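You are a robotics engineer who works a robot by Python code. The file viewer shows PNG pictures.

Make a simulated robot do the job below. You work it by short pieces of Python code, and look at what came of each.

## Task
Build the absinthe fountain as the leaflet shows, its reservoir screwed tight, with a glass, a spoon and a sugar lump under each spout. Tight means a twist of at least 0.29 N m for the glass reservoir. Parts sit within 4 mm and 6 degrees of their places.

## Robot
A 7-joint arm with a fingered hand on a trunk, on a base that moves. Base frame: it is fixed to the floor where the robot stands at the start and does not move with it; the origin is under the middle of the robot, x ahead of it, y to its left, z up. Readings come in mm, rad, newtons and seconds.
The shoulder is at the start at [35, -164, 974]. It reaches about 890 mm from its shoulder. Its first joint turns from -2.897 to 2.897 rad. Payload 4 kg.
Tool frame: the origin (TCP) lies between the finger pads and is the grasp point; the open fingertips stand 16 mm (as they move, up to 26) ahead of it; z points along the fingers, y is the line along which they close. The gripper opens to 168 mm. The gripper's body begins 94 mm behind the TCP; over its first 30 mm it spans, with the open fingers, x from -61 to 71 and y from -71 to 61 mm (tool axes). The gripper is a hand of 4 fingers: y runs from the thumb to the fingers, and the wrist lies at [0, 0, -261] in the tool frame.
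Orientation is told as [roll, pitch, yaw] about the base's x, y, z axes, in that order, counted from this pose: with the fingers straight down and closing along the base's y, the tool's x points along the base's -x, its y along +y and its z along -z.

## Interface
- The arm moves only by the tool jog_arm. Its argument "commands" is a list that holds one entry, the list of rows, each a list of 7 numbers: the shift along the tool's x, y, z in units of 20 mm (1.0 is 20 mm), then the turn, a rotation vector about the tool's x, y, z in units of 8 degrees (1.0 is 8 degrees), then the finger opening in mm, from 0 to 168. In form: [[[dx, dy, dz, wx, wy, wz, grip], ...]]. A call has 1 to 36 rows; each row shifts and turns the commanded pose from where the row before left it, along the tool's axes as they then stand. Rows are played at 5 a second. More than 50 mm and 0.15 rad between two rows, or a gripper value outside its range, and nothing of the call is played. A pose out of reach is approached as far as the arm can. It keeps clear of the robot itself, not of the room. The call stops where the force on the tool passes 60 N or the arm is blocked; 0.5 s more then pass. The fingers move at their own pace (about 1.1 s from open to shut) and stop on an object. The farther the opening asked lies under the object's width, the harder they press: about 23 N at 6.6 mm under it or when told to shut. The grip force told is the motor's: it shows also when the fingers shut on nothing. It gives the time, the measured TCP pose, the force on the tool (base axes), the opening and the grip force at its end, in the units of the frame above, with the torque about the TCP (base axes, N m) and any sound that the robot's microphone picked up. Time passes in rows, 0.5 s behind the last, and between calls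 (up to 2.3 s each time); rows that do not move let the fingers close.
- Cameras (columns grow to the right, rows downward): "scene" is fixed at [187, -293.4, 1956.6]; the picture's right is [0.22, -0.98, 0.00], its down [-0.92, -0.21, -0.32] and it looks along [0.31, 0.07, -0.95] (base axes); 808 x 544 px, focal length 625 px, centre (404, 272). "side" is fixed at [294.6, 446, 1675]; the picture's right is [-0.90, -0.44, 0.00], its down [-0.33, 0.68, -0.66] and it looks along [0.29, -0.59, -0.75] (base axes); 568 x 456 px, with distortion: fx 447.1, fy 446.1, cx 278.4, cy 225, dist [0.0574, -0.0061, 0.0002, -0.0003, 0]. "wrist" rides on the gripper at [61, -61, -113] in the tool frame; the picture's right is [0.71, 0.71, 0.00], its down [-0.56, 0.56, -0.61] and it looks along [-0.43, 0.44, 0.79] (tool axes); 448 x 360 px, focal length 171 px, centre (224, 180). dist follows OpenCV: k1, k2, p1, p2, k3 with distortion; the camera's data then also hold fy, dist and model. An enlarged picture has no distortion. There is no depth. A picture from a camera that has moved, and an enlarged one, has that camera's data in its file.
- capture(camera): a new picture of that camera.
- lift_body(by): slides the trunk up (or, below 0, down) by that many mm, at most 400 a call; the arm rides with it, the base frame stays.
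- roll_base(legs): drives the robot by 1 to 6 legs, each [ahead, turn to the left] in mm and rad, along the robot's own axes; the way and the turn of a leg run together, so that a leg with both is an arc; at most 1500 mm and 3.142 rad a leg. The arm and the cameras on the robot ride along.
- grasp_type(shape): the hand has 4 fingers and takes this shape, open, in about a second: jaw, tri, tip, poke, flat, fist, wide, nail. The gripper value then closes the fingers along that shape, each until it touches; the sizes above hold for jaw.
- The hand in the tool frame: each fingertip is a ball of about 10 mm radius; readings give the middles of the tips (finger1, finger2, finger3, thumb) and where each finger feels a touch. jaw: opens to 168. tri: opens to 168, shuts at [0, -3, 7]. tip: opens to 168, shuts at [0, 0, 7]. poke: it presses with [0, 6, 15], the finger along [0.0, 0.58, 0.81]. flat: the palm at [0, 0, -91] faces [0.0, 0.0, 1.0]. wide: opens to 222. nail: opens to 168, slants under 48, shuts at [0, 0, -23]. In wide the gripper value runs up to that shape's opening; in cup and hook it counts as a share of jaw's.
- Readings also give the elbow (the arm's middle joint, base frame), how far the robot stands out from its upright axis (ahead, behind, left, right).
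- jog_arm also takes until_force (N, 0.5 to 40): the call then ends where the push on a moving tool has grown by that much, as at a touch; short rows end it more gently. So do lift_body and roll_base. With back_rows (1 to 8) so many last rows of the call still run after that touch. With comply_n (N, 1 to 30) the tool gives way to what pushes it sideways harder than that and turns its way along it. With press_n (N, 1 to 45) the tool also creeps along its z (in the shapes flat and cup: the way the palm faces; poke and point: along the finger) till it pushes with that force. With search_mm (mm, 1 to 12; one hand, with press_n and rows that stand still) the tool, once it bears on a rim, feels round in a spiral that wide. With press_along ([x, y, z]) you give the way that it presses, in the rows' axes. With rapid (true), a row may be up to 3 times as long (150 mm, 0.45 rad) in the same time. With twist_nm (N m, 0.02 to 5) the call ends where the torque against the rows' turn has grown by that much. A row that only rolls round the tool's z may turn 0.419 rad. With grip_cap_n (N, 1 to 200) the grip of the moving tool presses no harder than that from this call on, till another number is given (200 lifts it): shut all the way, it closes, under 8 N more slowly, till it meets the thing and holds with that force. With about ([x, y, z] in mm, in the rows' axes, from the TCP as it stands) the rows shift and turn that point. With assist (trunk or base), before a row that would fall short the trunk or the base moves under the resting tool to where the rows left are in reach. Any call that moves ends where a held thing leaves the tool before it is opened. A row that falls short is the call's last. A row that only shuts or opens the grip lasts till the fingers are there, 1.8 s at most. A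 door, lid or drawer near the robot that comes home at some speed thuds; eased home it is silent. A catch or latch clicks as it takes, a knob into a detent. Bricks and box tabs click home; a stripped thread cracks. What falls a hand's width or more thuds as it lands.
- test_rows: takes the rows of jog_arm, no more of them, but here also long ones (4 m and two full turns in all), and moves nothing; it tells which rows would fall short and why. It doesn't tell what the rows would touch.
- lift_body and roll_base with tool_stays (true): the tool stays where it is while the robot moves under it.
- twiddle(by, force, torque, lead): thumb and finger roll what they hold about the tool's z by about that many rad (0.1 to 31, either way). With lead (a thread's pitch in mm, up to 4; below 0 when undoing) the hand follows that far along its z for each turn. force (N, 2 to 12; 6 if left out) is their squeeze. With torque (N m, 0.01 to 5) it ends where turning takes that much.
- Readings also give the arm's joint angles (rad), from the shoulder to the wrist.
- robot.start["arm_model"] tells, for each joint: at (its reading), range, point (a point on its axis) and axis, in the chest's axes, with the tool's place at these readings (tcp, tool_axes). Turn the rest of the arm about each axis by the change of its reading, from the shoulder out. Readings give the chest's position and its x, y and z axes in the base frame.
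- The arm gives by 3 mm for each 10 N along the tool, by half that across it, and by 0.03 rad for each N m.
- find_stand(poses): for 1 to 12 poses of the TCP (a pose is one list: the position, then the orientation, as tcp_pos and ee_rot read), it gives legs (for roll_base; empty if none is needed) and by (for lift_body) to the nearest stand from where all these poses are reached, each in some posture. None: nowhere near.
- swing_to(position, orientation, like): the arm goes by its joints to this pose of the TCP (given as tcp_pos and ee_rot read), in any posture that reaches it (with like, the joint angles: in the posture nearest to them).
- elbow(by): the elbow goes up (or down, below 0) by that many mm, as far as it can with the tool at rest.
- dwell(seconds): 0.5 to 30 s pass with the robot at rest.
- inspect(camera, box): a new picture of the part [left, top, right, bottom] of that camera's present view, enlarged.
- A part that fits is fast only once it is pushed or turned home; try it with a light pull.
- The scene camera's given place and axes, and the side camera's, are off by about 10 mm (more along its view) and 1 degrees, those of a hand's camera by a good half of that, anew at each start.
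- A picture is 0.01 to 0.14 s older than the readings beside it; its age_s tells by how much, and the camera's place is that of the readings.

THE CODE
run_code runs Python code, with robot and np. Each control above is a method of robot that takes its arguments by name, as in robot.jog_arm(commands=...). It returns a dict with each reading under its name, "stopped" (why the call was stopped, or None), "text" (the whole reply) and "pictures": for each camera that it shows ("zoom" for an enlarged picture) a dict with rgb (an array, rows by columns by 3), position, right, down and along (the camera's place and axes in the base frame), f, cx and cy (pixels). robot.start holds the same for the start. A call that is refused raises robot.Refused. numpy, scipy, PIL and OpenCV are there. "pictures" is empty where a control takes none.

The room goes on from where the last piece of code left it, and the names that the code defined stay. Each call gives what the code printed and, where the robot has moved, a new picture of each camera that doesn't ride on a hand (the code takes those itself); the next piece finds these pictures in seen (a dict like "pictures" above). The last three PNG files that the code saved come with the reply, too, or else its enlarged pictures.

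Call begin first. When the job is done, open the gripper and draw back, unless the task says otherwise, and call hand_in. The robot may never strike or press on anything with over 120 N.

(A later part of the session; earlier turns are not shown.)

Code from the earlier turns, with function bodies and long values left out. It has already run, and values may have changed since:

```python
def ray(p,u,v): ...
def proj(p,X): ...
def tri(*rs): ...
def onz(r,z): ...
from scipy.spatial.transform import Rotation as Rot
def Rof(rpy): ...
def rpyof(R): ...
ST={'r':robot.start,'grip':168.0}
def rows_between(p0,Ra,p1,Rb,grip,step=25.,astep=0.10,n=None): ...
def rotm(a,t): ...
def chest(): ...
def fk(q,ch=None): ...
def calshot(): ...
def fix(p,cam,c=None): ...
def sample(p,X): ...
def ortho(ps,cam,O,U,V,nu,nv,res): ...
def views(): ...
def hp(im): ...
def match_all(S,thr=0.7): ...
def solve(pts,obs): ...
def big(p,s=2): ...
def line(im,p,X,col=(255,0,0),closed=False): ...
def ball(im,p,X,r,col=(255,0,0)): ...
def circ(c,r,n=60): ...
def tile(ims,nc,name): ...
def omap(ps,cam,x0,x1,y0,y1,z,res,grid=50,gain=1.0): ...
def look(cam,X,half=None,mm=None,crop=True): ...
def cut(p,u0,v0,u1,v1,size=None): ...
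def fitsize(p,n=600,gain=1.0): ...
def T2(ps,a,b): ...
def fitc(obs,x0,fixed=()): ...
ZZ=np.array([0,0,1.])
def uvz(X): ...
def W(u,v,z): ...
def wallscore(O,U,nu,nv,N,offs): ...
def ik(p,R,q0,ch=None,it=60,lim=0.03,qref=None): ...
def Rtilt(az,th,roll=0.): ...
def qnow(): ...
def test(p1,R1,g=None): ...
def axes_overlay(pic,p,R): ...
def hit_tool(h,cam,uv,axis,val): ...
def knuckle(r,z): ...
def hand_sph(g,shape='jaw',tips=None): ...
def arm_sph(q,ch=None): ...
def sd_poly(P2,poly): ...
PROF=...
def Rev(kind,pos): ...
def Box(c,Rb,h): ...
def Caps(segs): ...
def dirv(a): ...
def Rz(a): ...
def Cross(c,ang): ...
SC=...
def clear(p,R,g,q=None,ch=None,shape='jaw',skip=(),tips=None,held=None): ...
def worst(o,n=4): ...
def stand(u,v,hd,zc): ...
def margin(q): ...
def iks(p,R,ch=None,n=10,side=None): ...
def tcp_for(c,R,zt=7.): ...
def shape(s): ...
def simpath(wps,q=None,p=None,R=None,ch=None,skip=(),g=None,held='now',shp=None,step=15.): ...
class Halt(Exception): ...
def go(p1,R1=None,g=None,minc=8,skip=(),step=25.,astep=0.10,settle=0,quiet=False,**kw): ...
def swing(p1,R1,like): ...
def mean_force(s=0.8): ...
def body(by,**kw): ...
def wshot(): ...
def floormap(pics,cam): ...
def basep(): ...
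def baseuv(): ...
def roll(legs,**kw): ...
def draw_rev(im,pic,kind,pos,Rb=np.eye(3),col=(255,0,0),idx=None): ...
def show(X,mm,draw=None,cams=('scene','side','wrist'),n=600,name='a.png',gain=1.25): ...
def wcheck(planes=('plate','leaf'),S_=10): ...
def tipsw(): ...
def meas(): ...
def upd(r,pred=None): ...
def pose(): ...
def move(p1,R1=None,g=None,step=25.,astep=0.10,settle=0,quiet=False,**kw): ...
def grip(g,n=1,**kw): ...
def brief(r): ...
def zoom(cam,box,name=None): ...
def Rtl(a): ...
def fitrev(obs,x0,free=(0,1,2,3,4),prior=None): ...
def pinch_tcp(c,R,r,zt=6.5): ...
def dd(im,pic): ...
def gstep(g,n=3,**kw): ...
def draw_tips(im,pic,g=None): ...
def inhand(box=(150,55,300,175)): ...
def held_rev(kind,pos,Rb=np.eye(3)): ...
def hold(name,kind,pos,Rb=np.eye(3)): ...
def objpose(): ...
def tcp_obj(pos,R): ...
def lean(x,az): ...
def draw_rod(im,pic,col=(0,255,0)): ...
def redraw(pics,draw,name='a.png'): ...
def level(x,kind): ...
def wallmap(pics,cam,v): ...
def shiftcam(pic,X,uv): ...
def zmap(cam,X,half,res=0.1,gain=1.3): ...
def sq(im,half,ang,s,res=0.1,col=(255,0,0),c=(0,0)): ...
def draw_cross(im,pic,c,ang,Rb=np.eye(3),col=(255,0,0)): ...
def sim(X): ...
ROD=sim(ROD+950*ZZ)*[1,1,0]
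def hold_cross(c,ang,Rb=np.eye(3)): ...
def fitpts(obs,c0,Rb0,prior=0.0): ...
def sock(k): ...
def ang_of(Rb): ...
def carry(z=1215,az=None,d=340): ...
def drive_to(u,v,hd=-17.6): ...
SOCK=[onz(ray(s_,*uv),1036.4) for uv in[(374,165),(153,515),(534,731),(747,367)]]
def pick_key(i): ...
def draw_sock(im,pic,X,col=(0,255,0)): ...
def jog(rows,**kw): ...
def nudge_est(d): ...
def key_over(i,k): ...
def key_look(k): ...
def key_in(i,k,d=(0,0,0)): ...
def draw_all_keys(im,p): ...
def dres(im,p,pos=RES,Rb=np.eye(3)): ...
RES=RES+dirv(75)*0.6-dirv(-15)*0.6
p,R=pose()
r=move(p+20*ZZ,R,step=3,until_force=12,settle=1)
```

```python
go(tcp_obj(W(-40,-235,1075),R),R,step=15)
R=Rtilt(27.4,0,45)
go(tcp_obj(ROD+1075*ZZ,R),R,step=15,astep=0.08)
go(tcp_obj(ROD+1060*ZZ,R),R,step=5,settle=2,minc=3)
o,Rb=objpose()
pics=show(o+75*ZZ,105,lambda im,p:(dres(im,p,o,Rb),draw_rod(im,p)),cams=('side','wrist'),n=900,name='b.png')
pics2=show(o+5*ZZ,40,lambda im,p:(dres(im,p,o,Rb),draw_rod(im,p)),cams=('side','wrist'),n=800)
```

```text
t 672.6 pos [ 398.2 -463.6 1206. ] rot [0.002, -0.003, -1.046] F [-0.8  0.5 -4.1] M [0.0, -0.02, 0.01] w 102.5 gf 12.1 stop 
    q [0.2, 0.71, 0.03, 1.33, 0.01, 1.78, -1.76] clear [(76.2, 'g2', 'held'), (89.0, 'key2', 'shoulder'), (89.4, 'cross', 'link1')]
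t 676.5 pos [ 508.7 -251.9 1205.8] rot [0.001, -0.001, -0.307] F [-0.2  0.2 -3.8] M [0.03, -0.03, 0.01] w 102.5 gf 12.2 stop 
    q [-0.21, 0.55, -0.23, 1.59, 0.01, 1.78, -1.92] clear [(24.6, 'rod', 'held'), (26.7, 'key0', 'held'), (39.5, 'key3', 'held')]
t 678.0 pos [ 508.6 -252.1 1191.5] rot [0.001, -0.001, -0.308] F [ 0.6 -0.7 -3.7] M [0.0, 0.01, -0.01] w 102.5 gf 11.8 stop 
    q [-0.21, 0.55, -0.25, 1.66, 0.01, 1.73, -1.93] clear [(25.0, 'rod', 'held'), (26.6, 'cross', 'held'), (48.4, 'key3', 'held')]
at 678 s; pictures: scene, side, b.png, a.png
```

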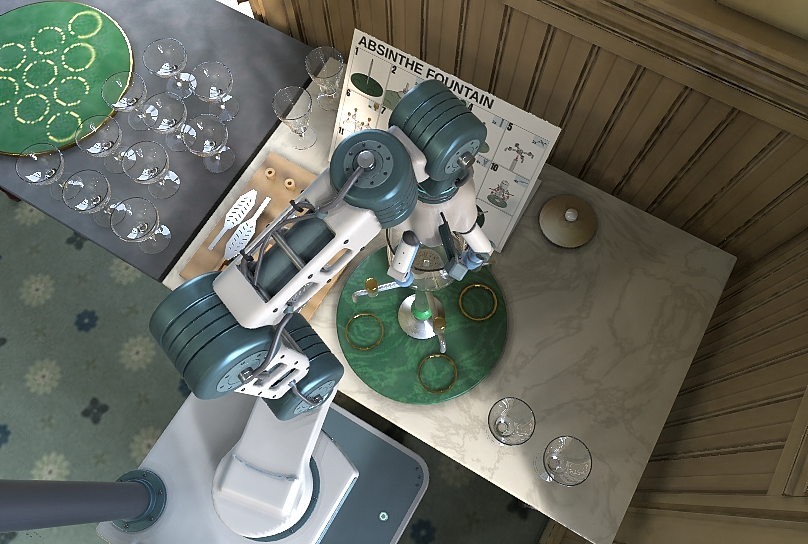

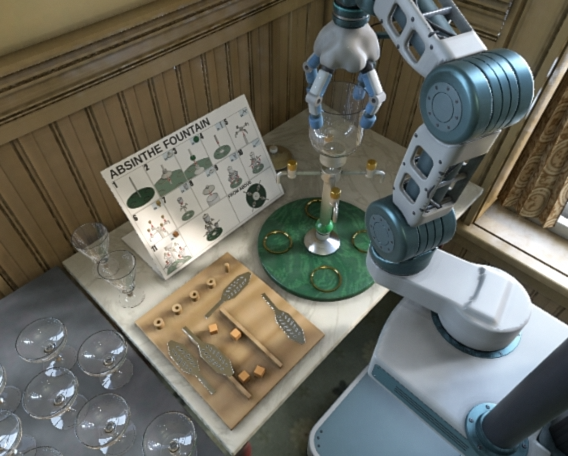

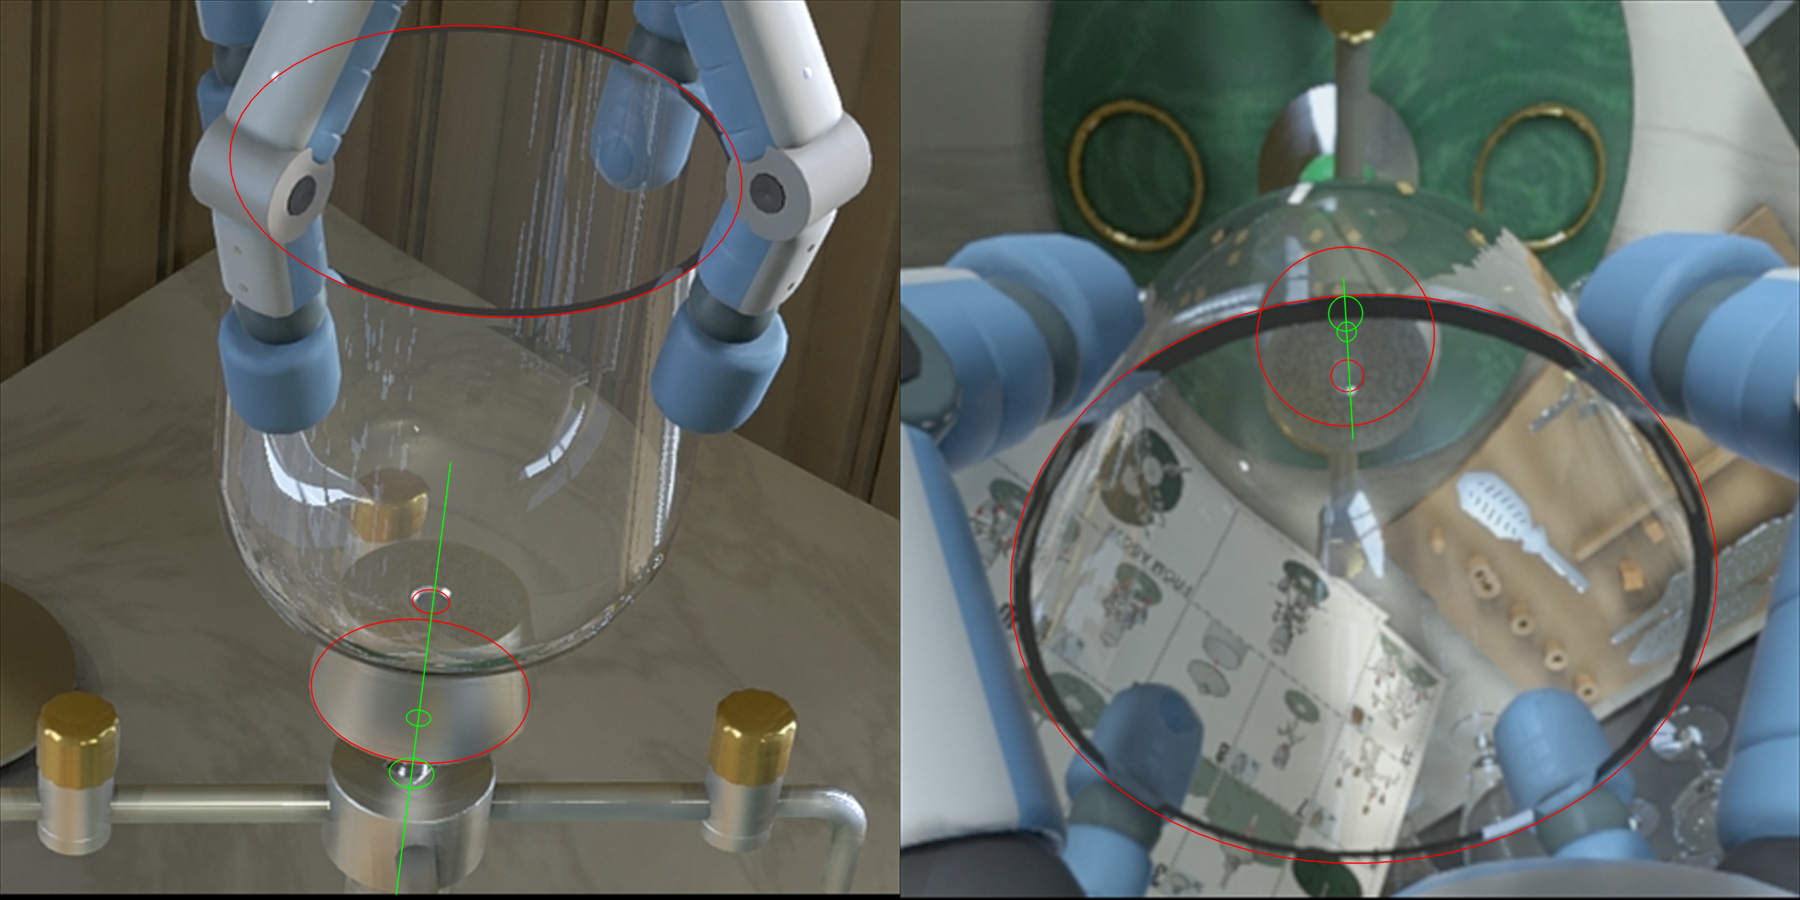

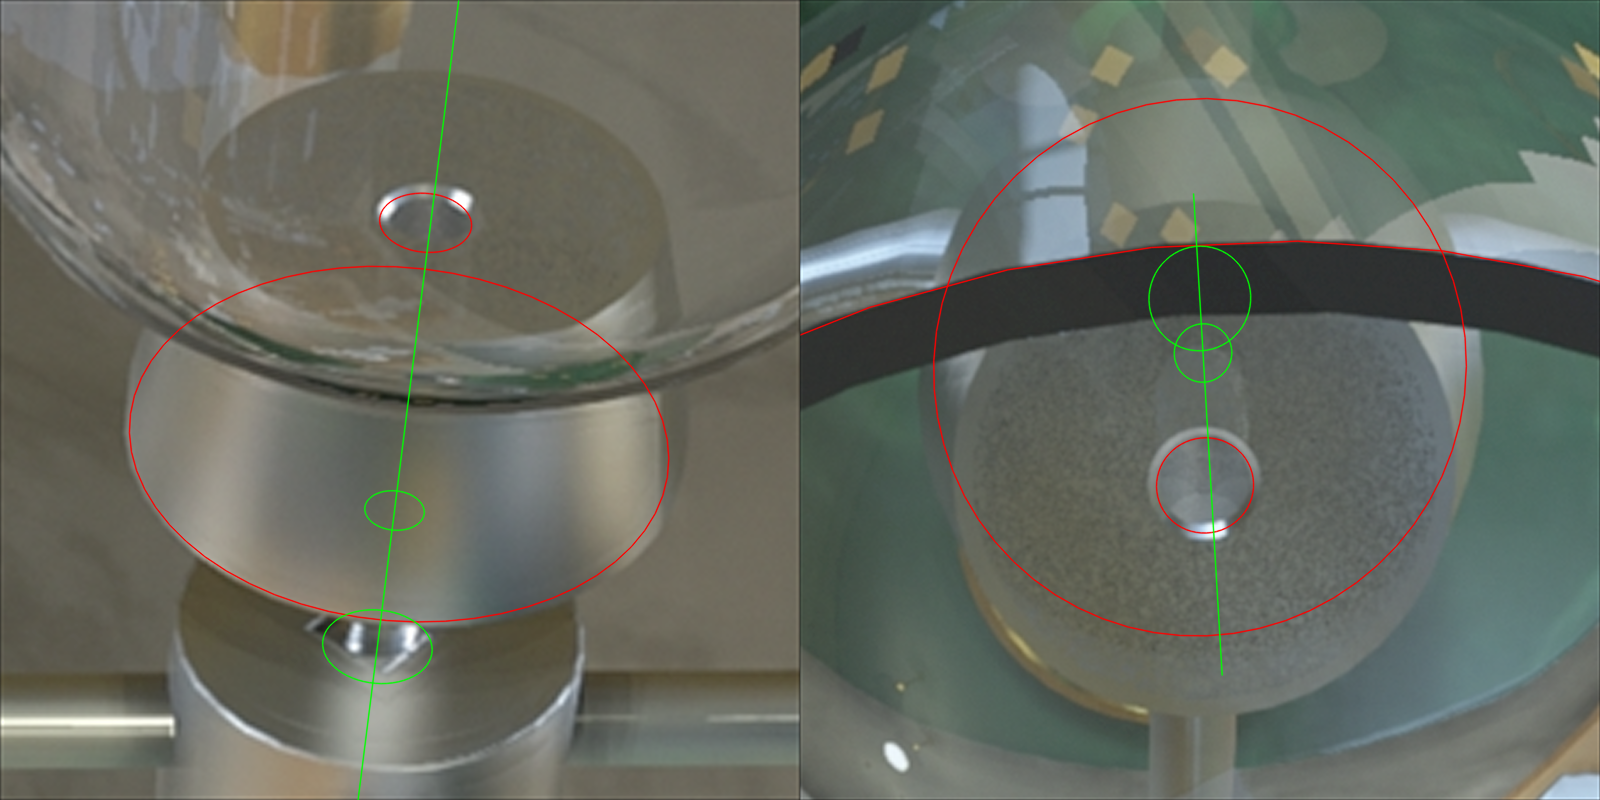

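```python
print(ST['obj'][0],np.degrees(Rot.from_matrix(ST['obj'][1]@np.diag([1,-1,-1])).as_rotvec()))
def upright(R):
    """R with the tool exactly vertical"""
    z=R[:,2];ax=np.cross(z,-ZZ);return Rot.from_rotvec(ax).as_matrix()@R
R=Rz(np.degrees(qnow()[6]+2.85))@upright(pose()[1])
go(tcp_obj(ROD+1058*ZZ,R),R,step=5,settle=2,minc=3)
F0,M0=mean_force(1.5);print(F0,M0.tolist())
r=go(tcp_obj(ROD+1032*ZZ,R),R,step=0.8,skip=('rod','cross'),until_force=3)
o,Rb=objpose();print(o-ROD,mean_force());print(r['text'])
pics2=show(o+5*ZZ,40,lambda im,p:(dres(im,p,o,Rb),draw_rod(im,p)),cams=('side','wrist'),n=700)
```

```text
[  1.3   0.6 131.7] [  0.2   0.  120. ]
t 681.0 pos [ 507.8 -251.  1189.7] rot [0.0, 0.008, 0.609] F [ 0.   0.7 -3.5] M [-0.01, 0.0, 0.03] w 102.5 gf 12.2 stop 
    q [-0.09, 0.36, -0.28, 1.7, -0.04, 1.73, -2.72] clear [(24.3, 'rod', 'held'), (24.7, 'cross', 'held'), (48.0, 'key3', 'held')]
[ 0.1 -0.1 -3.8] [0.02, 0.0, 0.0]
t 685.6 pos [ 507.4 -250.9 1182.9] rot [0.0, 0.002, 0.616] F [ 0.4  0.  -4.3] M [0.03, 0.01, 0.04] w 102.5 gf 12.8 stop stopped in row 13: the force on the tool changed by as much 
    q [-0.09, 0.35, -0.3, 1.73, -0.02, 1.7, -2.75] clear [(26.6, 'tube', 'held'), (33.9, 'key2', 'held'), (34.0, 'key1', 'held')]
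[  -1.2   -0.5 1051.2] (array([-0.9, -0.6, -4.5]), array([-0.,  0., -0.]))
time_s: 685.6
tcp_pos: [507.4, -251.0, 1182.8]
ee_rot: [0.0, 0.002, 0.616]
force: [0.4, 0.0, -4.3]
moment: [0.03, 0.01, 0.04]
grip_width: 102.5
grip_force: 12.8
shape: jaw
fingertips: [[61.5, 0.0, 7.0], [0.5, 61.0, 7.4], [-60.4, -0.4, 6.8], [0.3, -60.7, 7.2]]
touch: [[55.4, 0.2, 6.5], [0.3, 54.0, 7.4], [-53.4, -0.3, 6.6], [0.0, -52.9, 6.9]]
joint angles: [-0.087, 0.353, -0.295, 1.731, -0.019, 1.705, -2.747]
elbow: [270.1, -100.5, 1368.8]
joints allow a turn about the tool's z of: [5.934, -0.349]
trunk travel left (down, up): [-592.0, -2.0]
robot x, y, heading: [91.7, -68.4, -0.315]
stands out: [537.0, 257.0, 267.0, 267.0]
chest position: [89.9, -65.3, 1108.4]
chest axes: [[0.9509, -0.3096, -0.0002], [0.3096, 0.9509, -0.0001], [0.0002, 0.0, 1.0]]
stopped in row 13: the force on the tool changed by as much as was asked; the commanded pose now lies on the row's line, as far along as the tool got
at 686 s; pictures: scene, side, a.png
```

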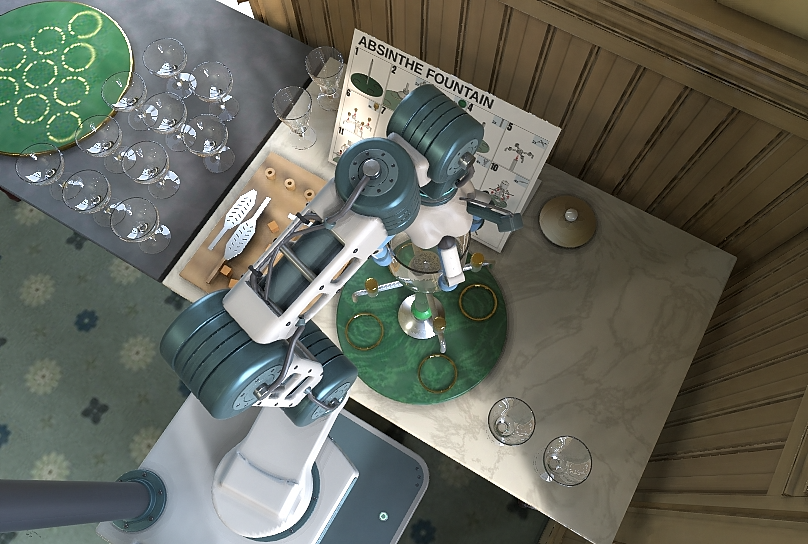

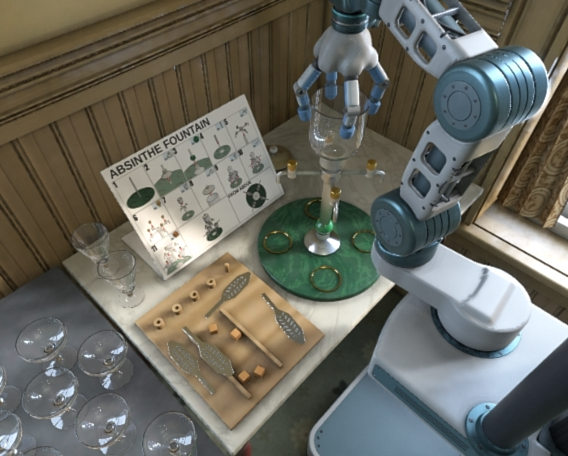

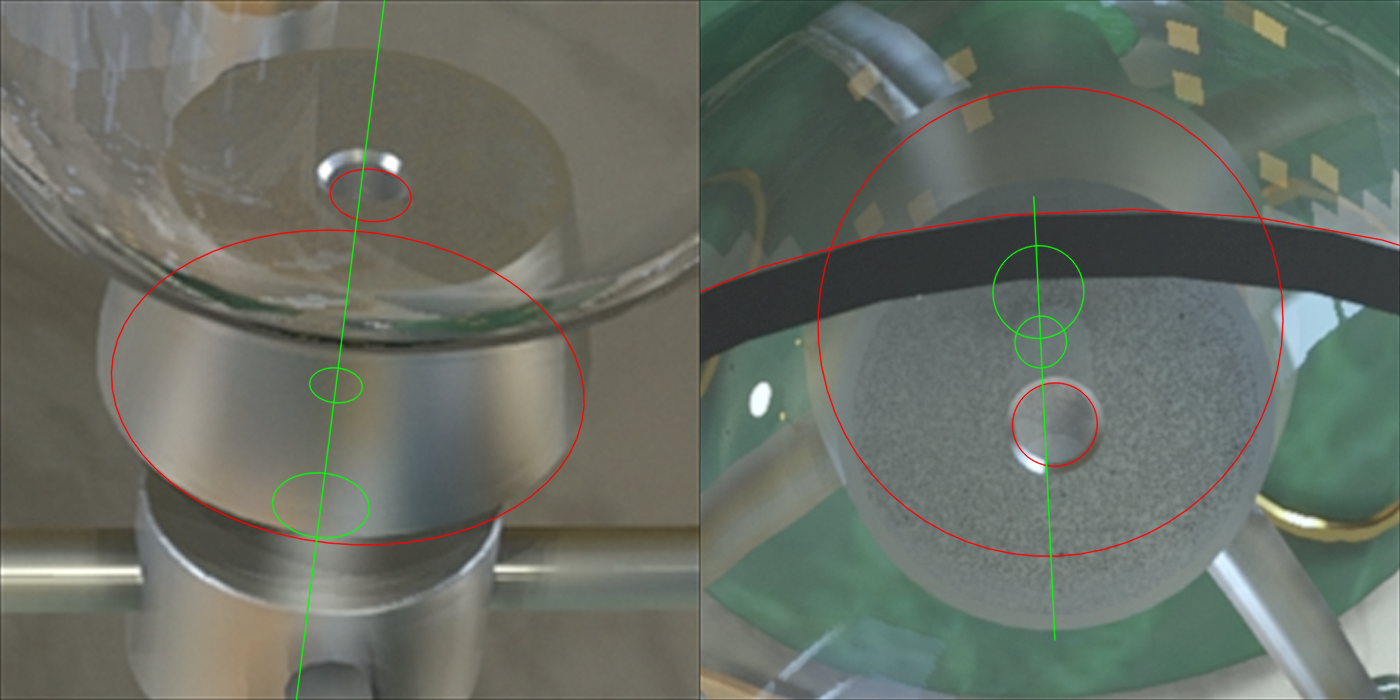

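```python
import inspect as _i
print(pose(), qnow(), ST)
```

```text
(array([ 507.3, -250.9, 1183.7]), array([[-0.8, -0.6, -0. ],
       [-0.6,  0.8, -0. ],
       [ 0. , -0. , -1. ]])) [-0.1  0.4 -0.3  1.7 -0.   1.7 -2.7] {'r': {'stopped': None, 'text': 'time_s: 686.4\ntcp_pos: [507.0, -251.0, 1183.8]\nee_rot: [0.0, 0.002, 0.614]\nforce: [-0.9, -0.6, -4.5]\nmean force: [-0.21, 0.13, -3.77]\nmoment: [-0.01, 0.02, -0.02]\ngrip_width: 102.5\ngrip_force: 12.4\nshape: jaw\nfingertips: [[61.5, 0.0, 7.0], [0.5, 61.0, 7.4], [-60.4, -0.4, 6.8], [0.3, -60.7, 7.2]]\ntouch: [[55.1, -0.6, 6.5], [0.1, 53.9, 7.2], [-52.5, 0.3, 6.8], [-0.1, -53.3, 6.8]]\njoint angles: [-0.087, 0.353, -0.293, 1.728, -0.021, 1.707, -2.744]\nelbow: [275.2, -100.8, 1369.6]\ntrunk travel left (down, up): [-592.0, -2.0]\nrobot x, y, heading: [91.7, -68.4, -0.315]\nstands out: [537.0, 257.0, 267.0, 267.0]\nchest position: [90.0, -65.3, 1108.4]\nchest axes: [[0.9509, -0.3096, -0.0002], [0.3096, 0.9509, 0.0], [0.0002, 0.0, 1.0]]', 'time_s': 686.4, 'tcp_pos': [507.0, -251.0, 1183.8], 'ee_rot': [0.0, 0.002, 0.614], 'force': [-0.9, -0.6, -4.5], 'mean force': [-0.21, 0.13, -3.77], 'moment': [-0.01, 0.02, -0.02], 'grip_width': 102.5, 'grip_force': 12.4, 'shape': 'jaw', 'fingertips': [[61.5, 0.0, 7.0], [0.5, 61.0, 7.4], [-60.4, -0.4, 6.8], [0.3, -60.7, 7.2]], 'touch': [[55.1, -0.6, 6.5], [0.1, 53.9, 7.2], [-52.5, 0.3, 6.8], [-0.1, -53.3, 6.8]], 'joint angles': [-0.087, 0.353, -0.293, 1.728, -0.021, 1.707, -2.744], 'elbow': [275.2, -100.8, 1369.6], 'trunk travel left (down, up)': [-592.0, -2.0], 'robot x, y, heading': [91.7, -68.4, -0.315], 'stands out': [537.0, 257.0, 267.0, 267.0], 'chest position': [90.0, -65.3, 1108.4], 'chest axes': [[0.9509, -0.3096, -0.0002], [0.3096, 0.9509, 0.0], [0.0002, 0.0, 1.0]], 'pictures':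 {}}, 'grip': 0.0, 'shape': 'jaw', 'held': (array([[-12.3,  23.9, 131.8],
       [ -2.9,  27.2, 131.8],
       [  7. ,  26.9, 131.7],
       ...,
       [-41.4,  36.9, -18.1],
       [-34.7,  43.5, -18.2],
       [-26.9,  48.9, -18.2]], shape=(492, 3)), array([0., 0., 0., 0., 0., 0., 0., 0., 0., 0., 0., 0., 0., 0., 0., 0., 0., 0., 0., 0., 0., 0., 0., 0., 0., 0., 0., 0., 0., 0., 0., 0., 0., 0., 0., 0., 0., 0.,
       0., 0., 0., 0., 0., 0., 0., 0., 0., 0., 0., 0., 0., 0., 0., 0., 0., 0., 0., 0., 0., 0., 0., 0., 0., 0., 0., 0., 0., 0., 0., 0., 0., 0., 0., 0., 0., 0.,
       0., 0., 0., 0., 0., 0., 0., 0., 0., 0., 0., 0., 0., 0., 0., 0., 0., 0., 0., 0., 0., 0., 0., 0., 0., 0., 0., 0., 0., 0., 0., 0., 0., 0., 0., 0., 0., 0.,
       0., 0., 0., 0., 0., 0., 0., 0., 0., 0., 0., 0., 0., 0., 0., 0., 0., 0., 0., 0., 0., 0., 0., 0., 0., 0., 0., 0., 0., 0., 0., 0., 0., 0., 0., 0., 0., 0.,
       0., 0., 0., 0., 0., 0., 0., 0., 0., 0., 0., 0., 0., 0., 0., 0., 0., 0., 0., 0., 0., 0., 0., 0., 0., 0., 0., 0., 0., 0., 0., 0., 0., 0., 0., 0., 0., 0.,
       0., 0., 0., 0., 0., 0., 0., 0., 0., 0., 0., 0., 0., 0., 0., 0., 0., 0., 0., 0., 0., 0., 0., 0., 0., 0., 0., 0., 0., 0., 0., 0., 0., 0., 0., 0., 0., 0.,
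       0., 0., 0., 0., 0., 0., 0., 0., 0., 0., 0., 0., 0., 0., 0., 0., 0., 0., 0., 0., 0., 0., 0., 0., 0., 0., 0., 0., 0., 0., 0., 0., 0., 0., 0., 0., 0., 0.,
       0., 0., 0., 0., 0., 0., 0., 0., 0., 0., 0., 0., 0., 0., 0., 0., 0., 0., 0., 0., 0., 0., 0., 0., 0., 0., 0., 0., 0., 0., 0., 0., 0., 0., 0., 0., 0., 0.,
       0., 0., 0., 0., 0., 0., 0., 0., 0., 0., 0., 0., 0., 0., 0., 0., 0., 0., 0., 0., 0., 0., 0., 0., 0., 0., 0., 0., 0., 0., 0., 0., 0., 0., 0., 0., 0., 0.,
       0., 0., 0., 0., 0., 0., 0., 0., 0., 0., 0., 0., 0., 0., 0., 0., 0., 0., 0., 0., 0., 0., 0., 0., 0., 0., 0., 0., 0., 0., 0., 0., 0., 0., 0., 0., 0., 0.,
       0., 0., 0., 0., 0., 0., 0., 0., 0., 0., 0., 0., 0., 0., 0., 0., 0., 0., 0., 0., 0., 0., 0., 0., 0., 0., 0., 0., 0., 0., 0., 0., 0., 0., 0., 0., 0., 0.,
       0., 0., 0., 0., 0., 0., 0., 0., 0., 0., 0., 0., 0., 0., 0., 0., 0., 0., 0., 0., 0., 0., 0., 0., 0., 0., 0., 0., 0., 0., 0., 0., 0., 0., 0., 0., 0., 0.,
       0., 0., 0., 0., 0., 0., 0., 0., 0., 0., 0., 0., 0., 0., 0., 0., 0., 0., 0., 0., 0., 0., 0., 0., 0., 0., 0., 0., 0., 0., 0., 0., 0., 0., 0., 0.])), 'pe': array([ 507.3, -250.9, 1183.7]), 'Re': array([[-0.8, -0.6, -0. ],
       [-0.6,  0.8, -0. ],
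       [ 0. , -0. , -1. ]]), 'var': 0.4, 'rvar': 6.25e-06, 'obj': (array([  1.3,   0.6, 131.7]), array([[-0.5,  0.9, -0. ],
       [ 0.9,  0.5,  0. ],
       [ 0. , -0. , -1. ]]))}
at 686 s; pictures: none, as the robot has not moved
```

```python
np.set_printoptions(precision=2,suppress=True,linewidth=200)
print(PROF['res'])
X=np.array([ROD[0],ROD[1],1045.])
pics=show(X,90,None,cams=('scene','side','wrist'),n=600)
```

```text
[(0, 0), (27, 0), (29, 26), (46, 38), (55.7, 62), (55.7, 150), (0, 150)]
at 686 s; pictures: a.png
```

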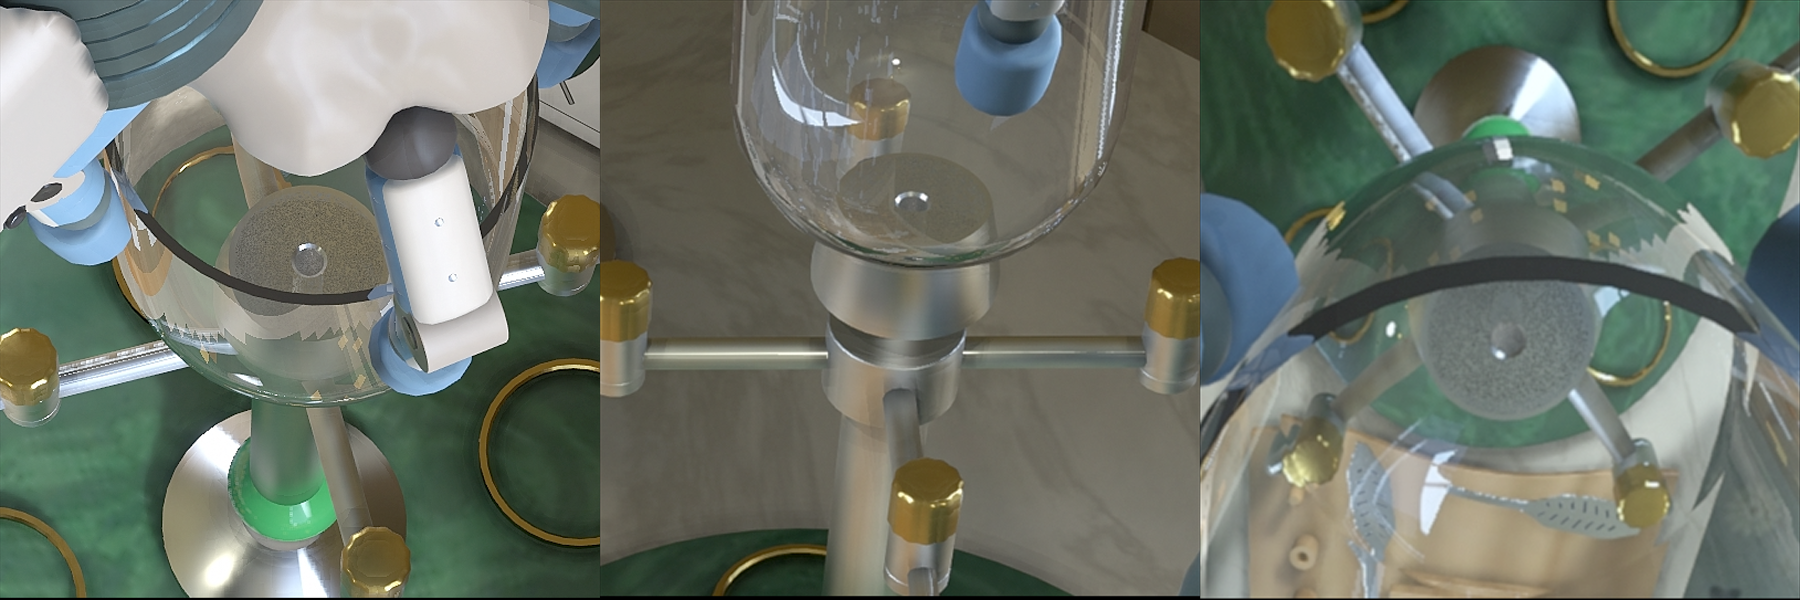

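```python
def tx(r):
    L=r['text'].split('\n')
    keep=[l for l in L if not l.startswith(('chest','stands','robot x','trunk','elbow','shape','fingertips'))]
    print(' | '.join(keep))
r=jog([[0,0,0,0,0,0,0]]*12,press_n=4)
tx(r)
```

```text
time_s: 689.3 | tcp_pos: [506.7, -250.2, 1170.5] | ee_rot: [0.001, 0.001, 0.616] | force: [1.0, 4.0, -0.6] | mean force: [0.44, 1.18, -3.42] | moment: [0.13, -0.03, -0.05] | grip_width: 102.5 | grip_force: 11.9 | touch: [[54.8, 0.3, 7.4], [-0.2, 54.5, 7.3], [-53.2, 0.3, 7.1], [-0.3, -53.8, 6.9]] | joint angles: [-0.087, 0.347, -0.305, 1.78, -0.002, 1.665, -2.761] | joints allow a turn about the tool's z of: [6.109, -0.349]
at 690 s; pictures: scene, side
```

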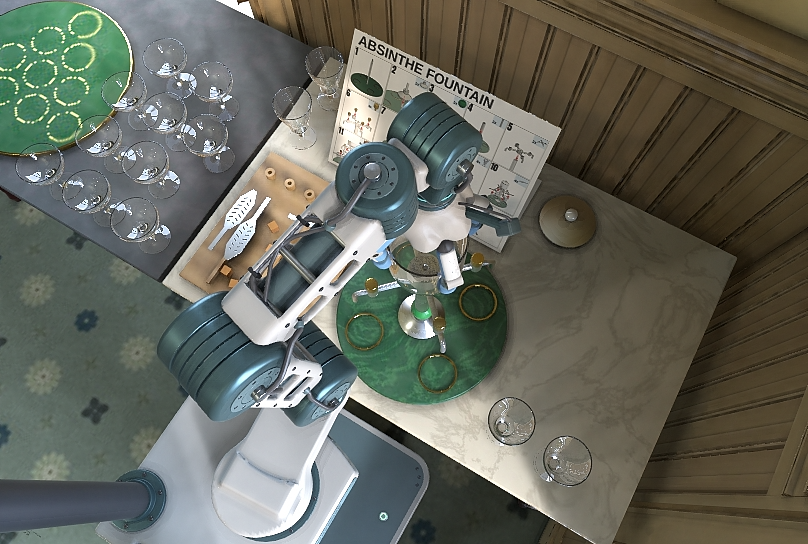

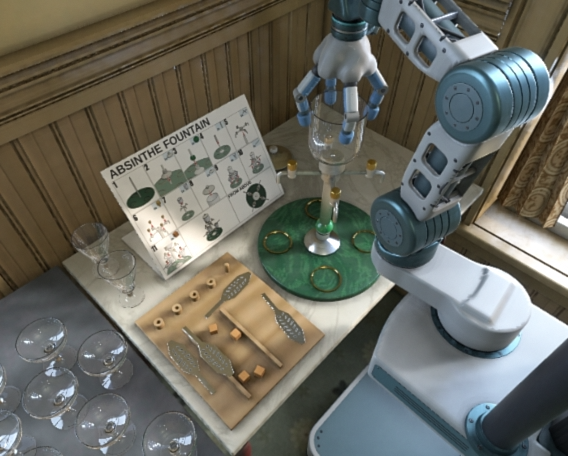

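```python
print(mean_force(),pose()[0],objpose()[0])
def d(im,p):
    draw_cross(im,p,ROD+ZZ*1012.6,27.4)
pics=show(X,100,d,cams=('scene','side','wrist'),n=600)
```

```text
(array([ 1.5,  2.4, -0.1]), array([ 0.15, -0.04,  0.  ])) [ 507.32 -250.05 1170.93] [ 505.86 -250.34 1039.2 ]
at 691 s; pictures: scene, side, a.png
```

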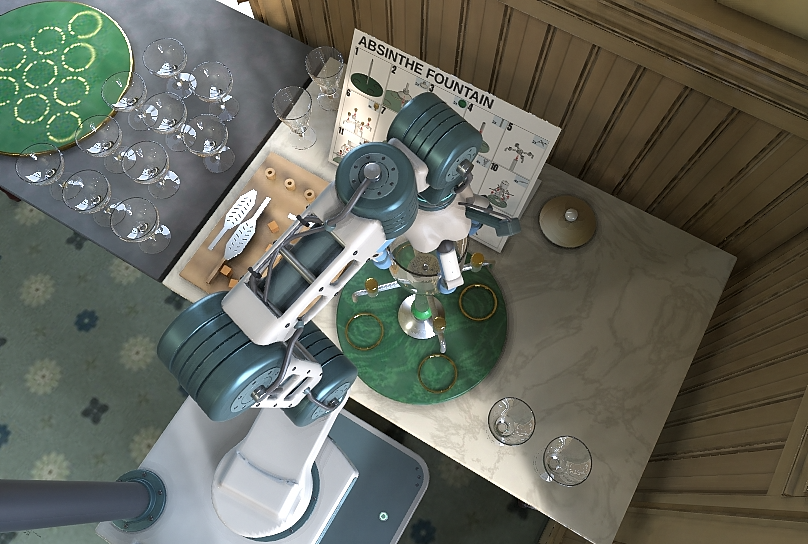

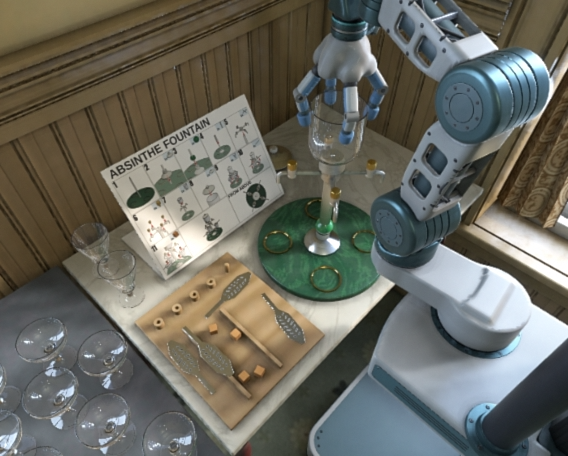

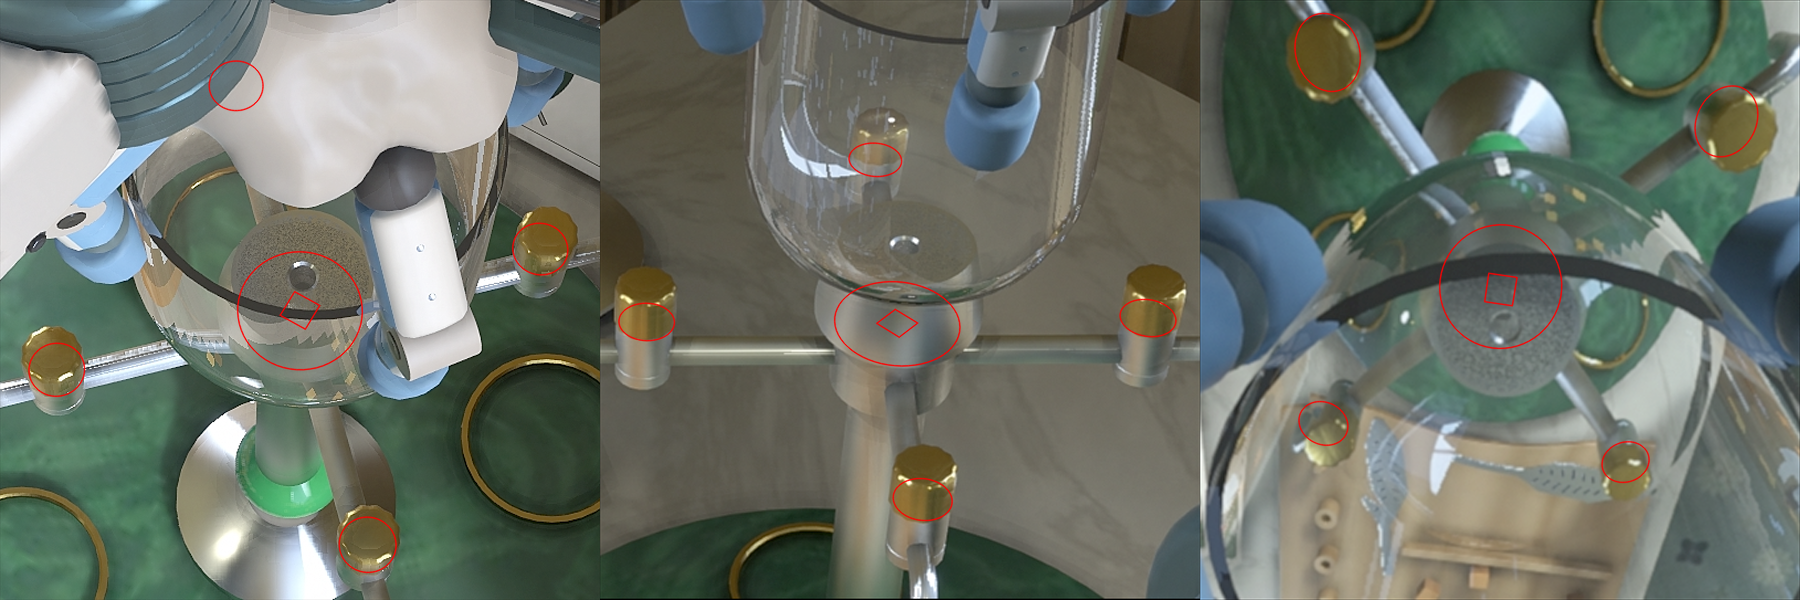

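```python
r=jog([[0,0,0,0,0,1.5,0]]*15,press_n=4,twist_nm=0.2)
tx(r);print(mean_force(),pose()[0])
```

```text
time_s: 694.3 | tcp_pos: [505.9, -251.1, 1171.8] | ee_rot: [0.0, -0.001, -2.53] | force: [-2.5, 0.1, 0.3] | moment: [-0.02, 0.02, 0.06] | grip_width: 102.5 | grip_force: 12.0 | touch: [[55.6, 0.1, 6.3], [-0.2, 54.0, 7.0], [-53.2, -0.3, 6.8], [0.3, -53.3, 5.9]] | joint angles: [-0.457, 0.92, -0.175, 1.665, -0.028, 1.651, 0.209] | joints allow a turn about the tool's z of: [2.967, -3.491]
(array([-3.3,  1. , -0.7]), array([-0.04, -0.02,  0.02])) [ 505.98 -250.71 1171.56]
at 695 s; pictures: scene, side
```

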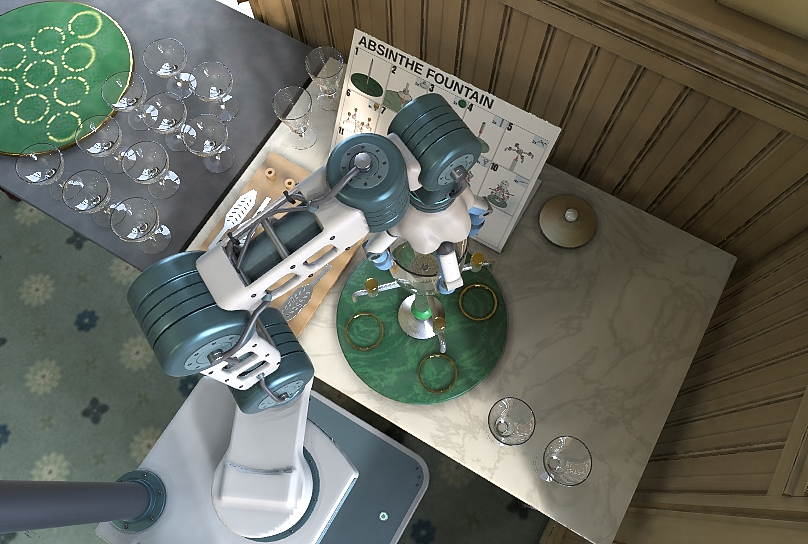

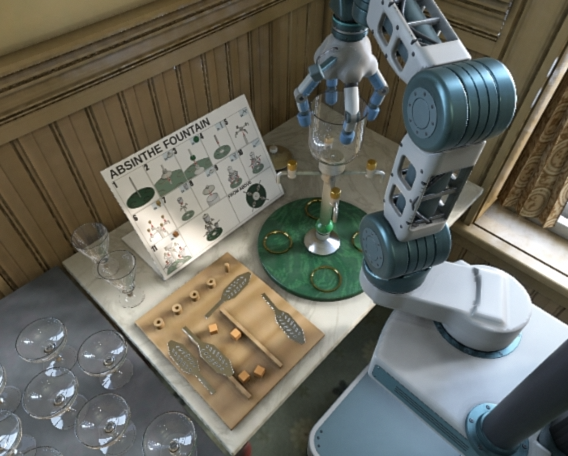

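```python
Xc=np.array([ROD[0],ROD[1],1050.])
def snap():
    return fitsize(look('side',Xc,mm=70),700,1.4)
RP=[snap()]
r=jog([[0,0,0,0,0,1.5,0]]*13,press_n=4,twist_nm=0.2)
tx(r);print(mean_force(),pose()[0])
RP.append(snap())
tile([RP[0]['rgb'],RP[1]['rgb']],2,'a.png')
```

```text
time_s: 698.2 | tcp_pos: [507.0, -250.6, 1168.7] | ee_rot: [0.001, 0.0, 1.031] | force: [1.0, 2.6, 0.9] | moment: [0.06, -0.08, 0.01] | grip_width: 102.5 | grip_force: 12.4 | touch: [[55.2, 0.1, 6.6], [-0.5, 53.7, 6.8], [-53.3, 0.3, 6.9], [-0.6, -53.2, 6.4]] | joint angles: [-0.644, 1.154, -0.07, 1.56, -0.002, 1.653, 2.859] | joints allow a turn about the tool's z of: [0.175, -6.283]
(array([1.6, 3.5, 0.1]), array([ 0.11, -0.04, -0.02])) [ 507.25 -250.33 1169.68]
at 700 s; pictures: scene, side, a.png
```

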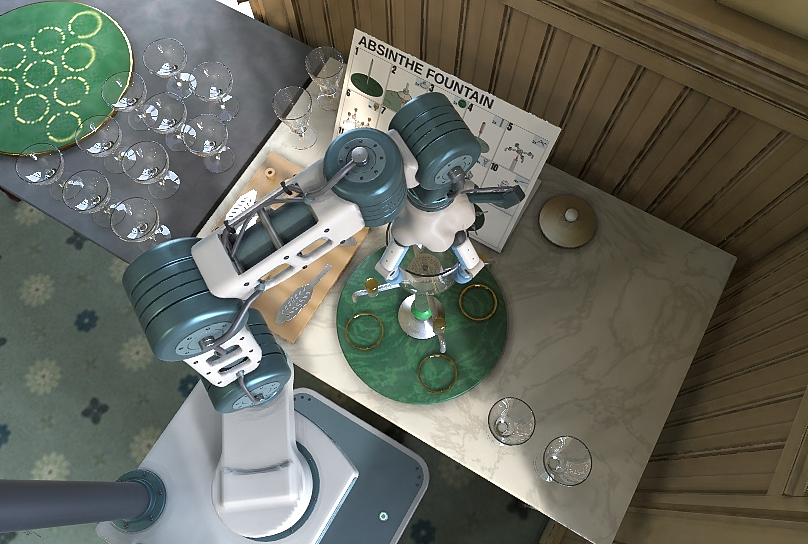

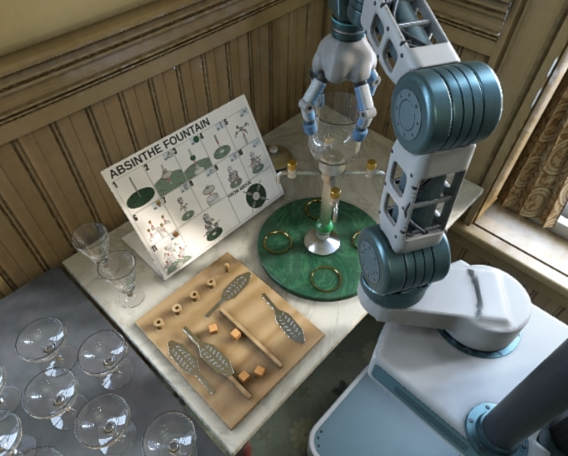

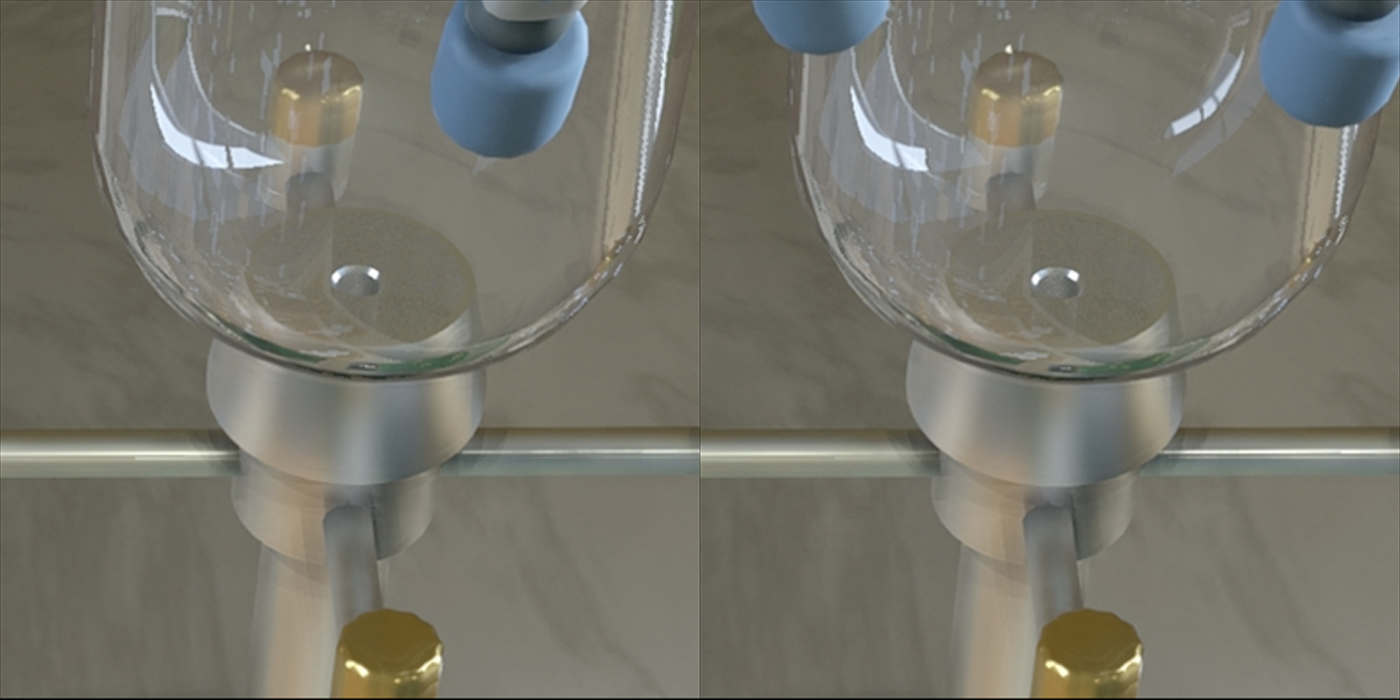

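```python
ST['held']=None
def windback(tgt=-2.7):
    grip(128,2)
    j7=qnow()[6];a=np.degrees(tgt-j7)/8;n=int(np.ceil(abs(a)/2.8))
    r=jog([[0,0,0,0,0,a/n,128]]*n);return r
r=windback();tx(r)
p,R=pose()
r=move([ROD[0]-0.3,ROD[1],1170],upright(R),128)
r=gstep(0,4,grip_cap_n=12);print(mean_force(),pose()[0])
RP.append(snap());tile([RP[1]['rgb'],RP[2]['rgb']],2,'a.png')
```

```text
time_s: 706.7 | tcp_pos: [507.9, -250.8, 1168.9] | ee_rot: [-0.003, 0.002, 0.312] | force: [0.9, -0.2, 0.5] | moment: [0.01, 0.04, 0.0] | grip_width: 129.4 | grip_force: 0.1 | joint angles: [0.021, 0.169, -0.326, 1.81, -0.021, 1.66, -2.368] | joints allow a turn about the tool's z of: [5.76, -0.698]
t 707.9 pos [ 506.46 -250.99 1169.57] rot [-0.003, 0.002, 0.312] F [-0.1  0.6 -1. ] M [0.0, 0.02, 0.0] w 129.4 gf 0.2 stop 
0 w 103.1 gf 12.2 F [0.1, -0.5, -0.8] tips [[61.2, -0.2, 6.4], [0.1, 62.2, 6.8], [-62.7, 0.6, 6.6], [-0.7, -60.3, 6.8]] touch [[55.6, 0.5, 6.8], [-1.3, 55.9, 7.3], [-54.4, -0.9, 6.8], [1.4, -54.3, 5.8]]
(array([ 1.2, -0.4, -0.3]), array([0.03, 0.04, 0.04])) [ 506.75 -251.33 1168.83]
at 711 s; pictures: scene, side, a.png
```

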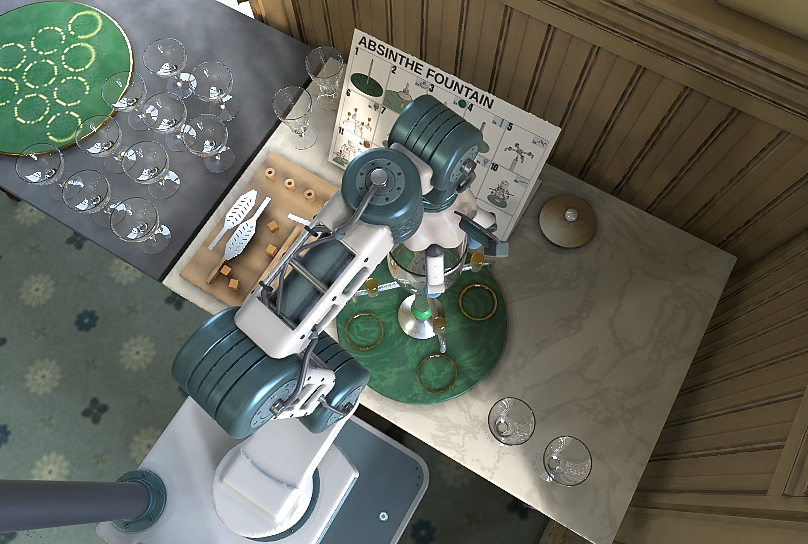

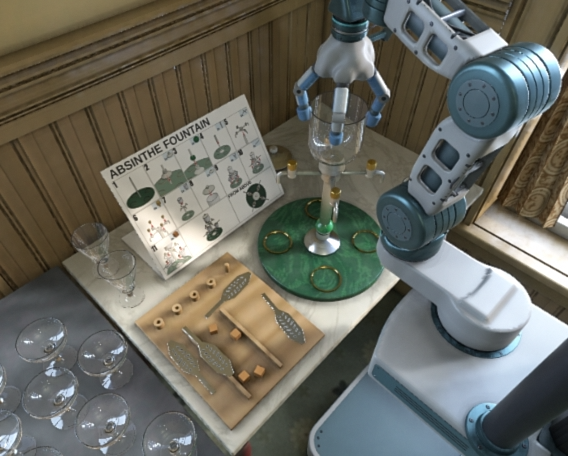

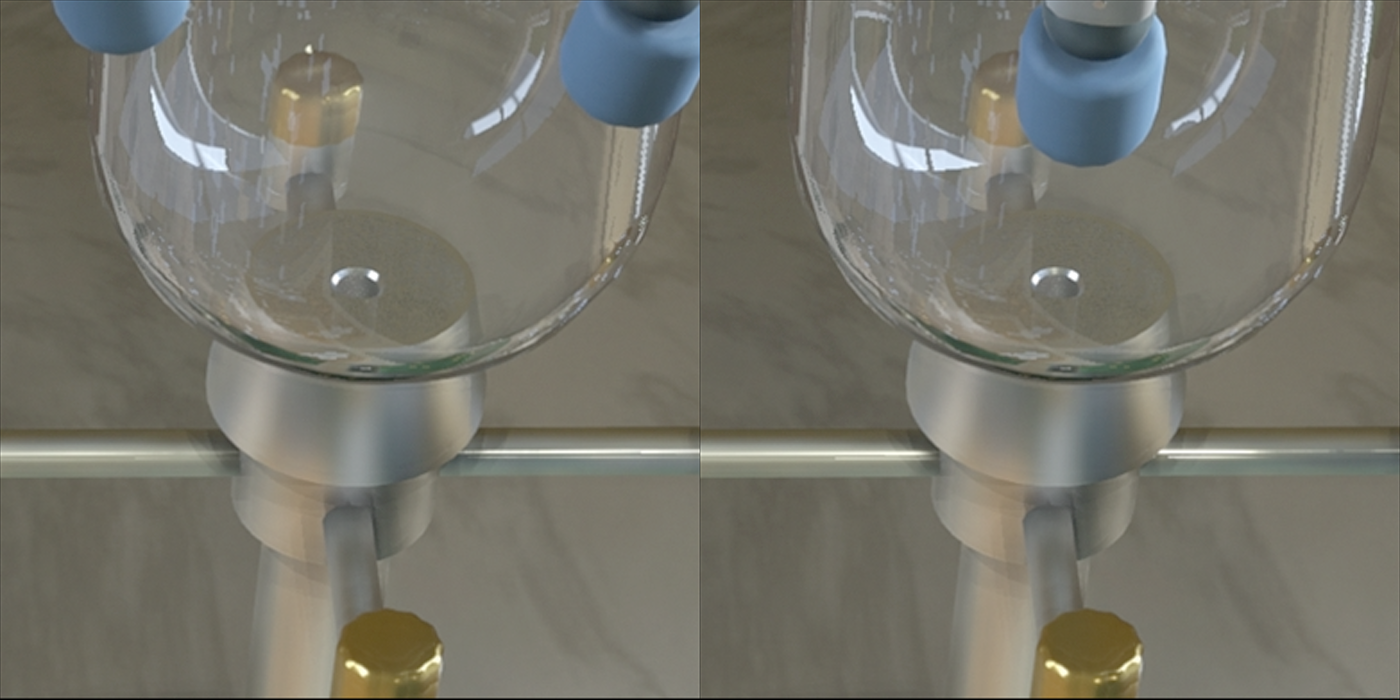

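```python
def stroke(total,w=0.8,tw=0.15,cap=4):
    n=int(np.degrees(total)/8/w)
    done=0
    while n>0:
        k=min(n,36);n-=k
        r=jog([[0,0,1.25*w*8/360/20,0,0,w,0]]*k,twist_nm=tw,grip_cap_n=cap)
        tx(r)
        if r['stopped']: break
    return r
r=stroke(5.5)
print(mean_force(),pose()[0])
RP.append(snap());tile([RP[-2]['rgb'],RP[-1]['rgb']],2,'a.png')
```

```text
time_s: 718.2 | tcp_pos: [507.4, -251.3, 1169.6] | ee_rot: [0.003, 0.002, 2.568] | force: [2.1, 2.9, -0.9] | moment: [0.01, -0.02, 0.03] | grip_width: 105.3 | grip_force: 4.1 | touch: [[55.7, 0.9, 7.5], [-1.9, 54.8, 6.8], [-54.9, -0.7, 7.4], [1.2, -54.0, 7.2]] | joint angles: [-0.504, 0.974, -0.152, 1.648, 0.014, 1.644, 1.344] | joints allow a turn about the tool's z of: [1.745, -4.712]
time_s: 721.4 | tcp_pos: [506.0, -252.1, 1169.3] | ee_rot: [0.002, 0.001, 1.123] | force: [0.9, 0.5, 0.0] | moment: [-0.04, -0.04, 0.01] | grip_width: 105.1 | grip_force: 4.1 | touch: [[53.7, 0.8, 7.0], [-1.4, 55.2, 6.2], [-55.3, -1.6, 7.9], [1.2, -52.9, 7.5]] | joint angles: [-0.609, 1.117, -0.091, 1.587, -0.012, 1.648, 2.779] | joints allow a turn about the tool's z of: [0.349, -6.283]
(array([2.1, 0.3, 0.3]), array([-0.06, -0.04,  0.03])) [ 506.44 -251.62 1169.43]
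at 722 s; pictures: scene, side, a.png
```

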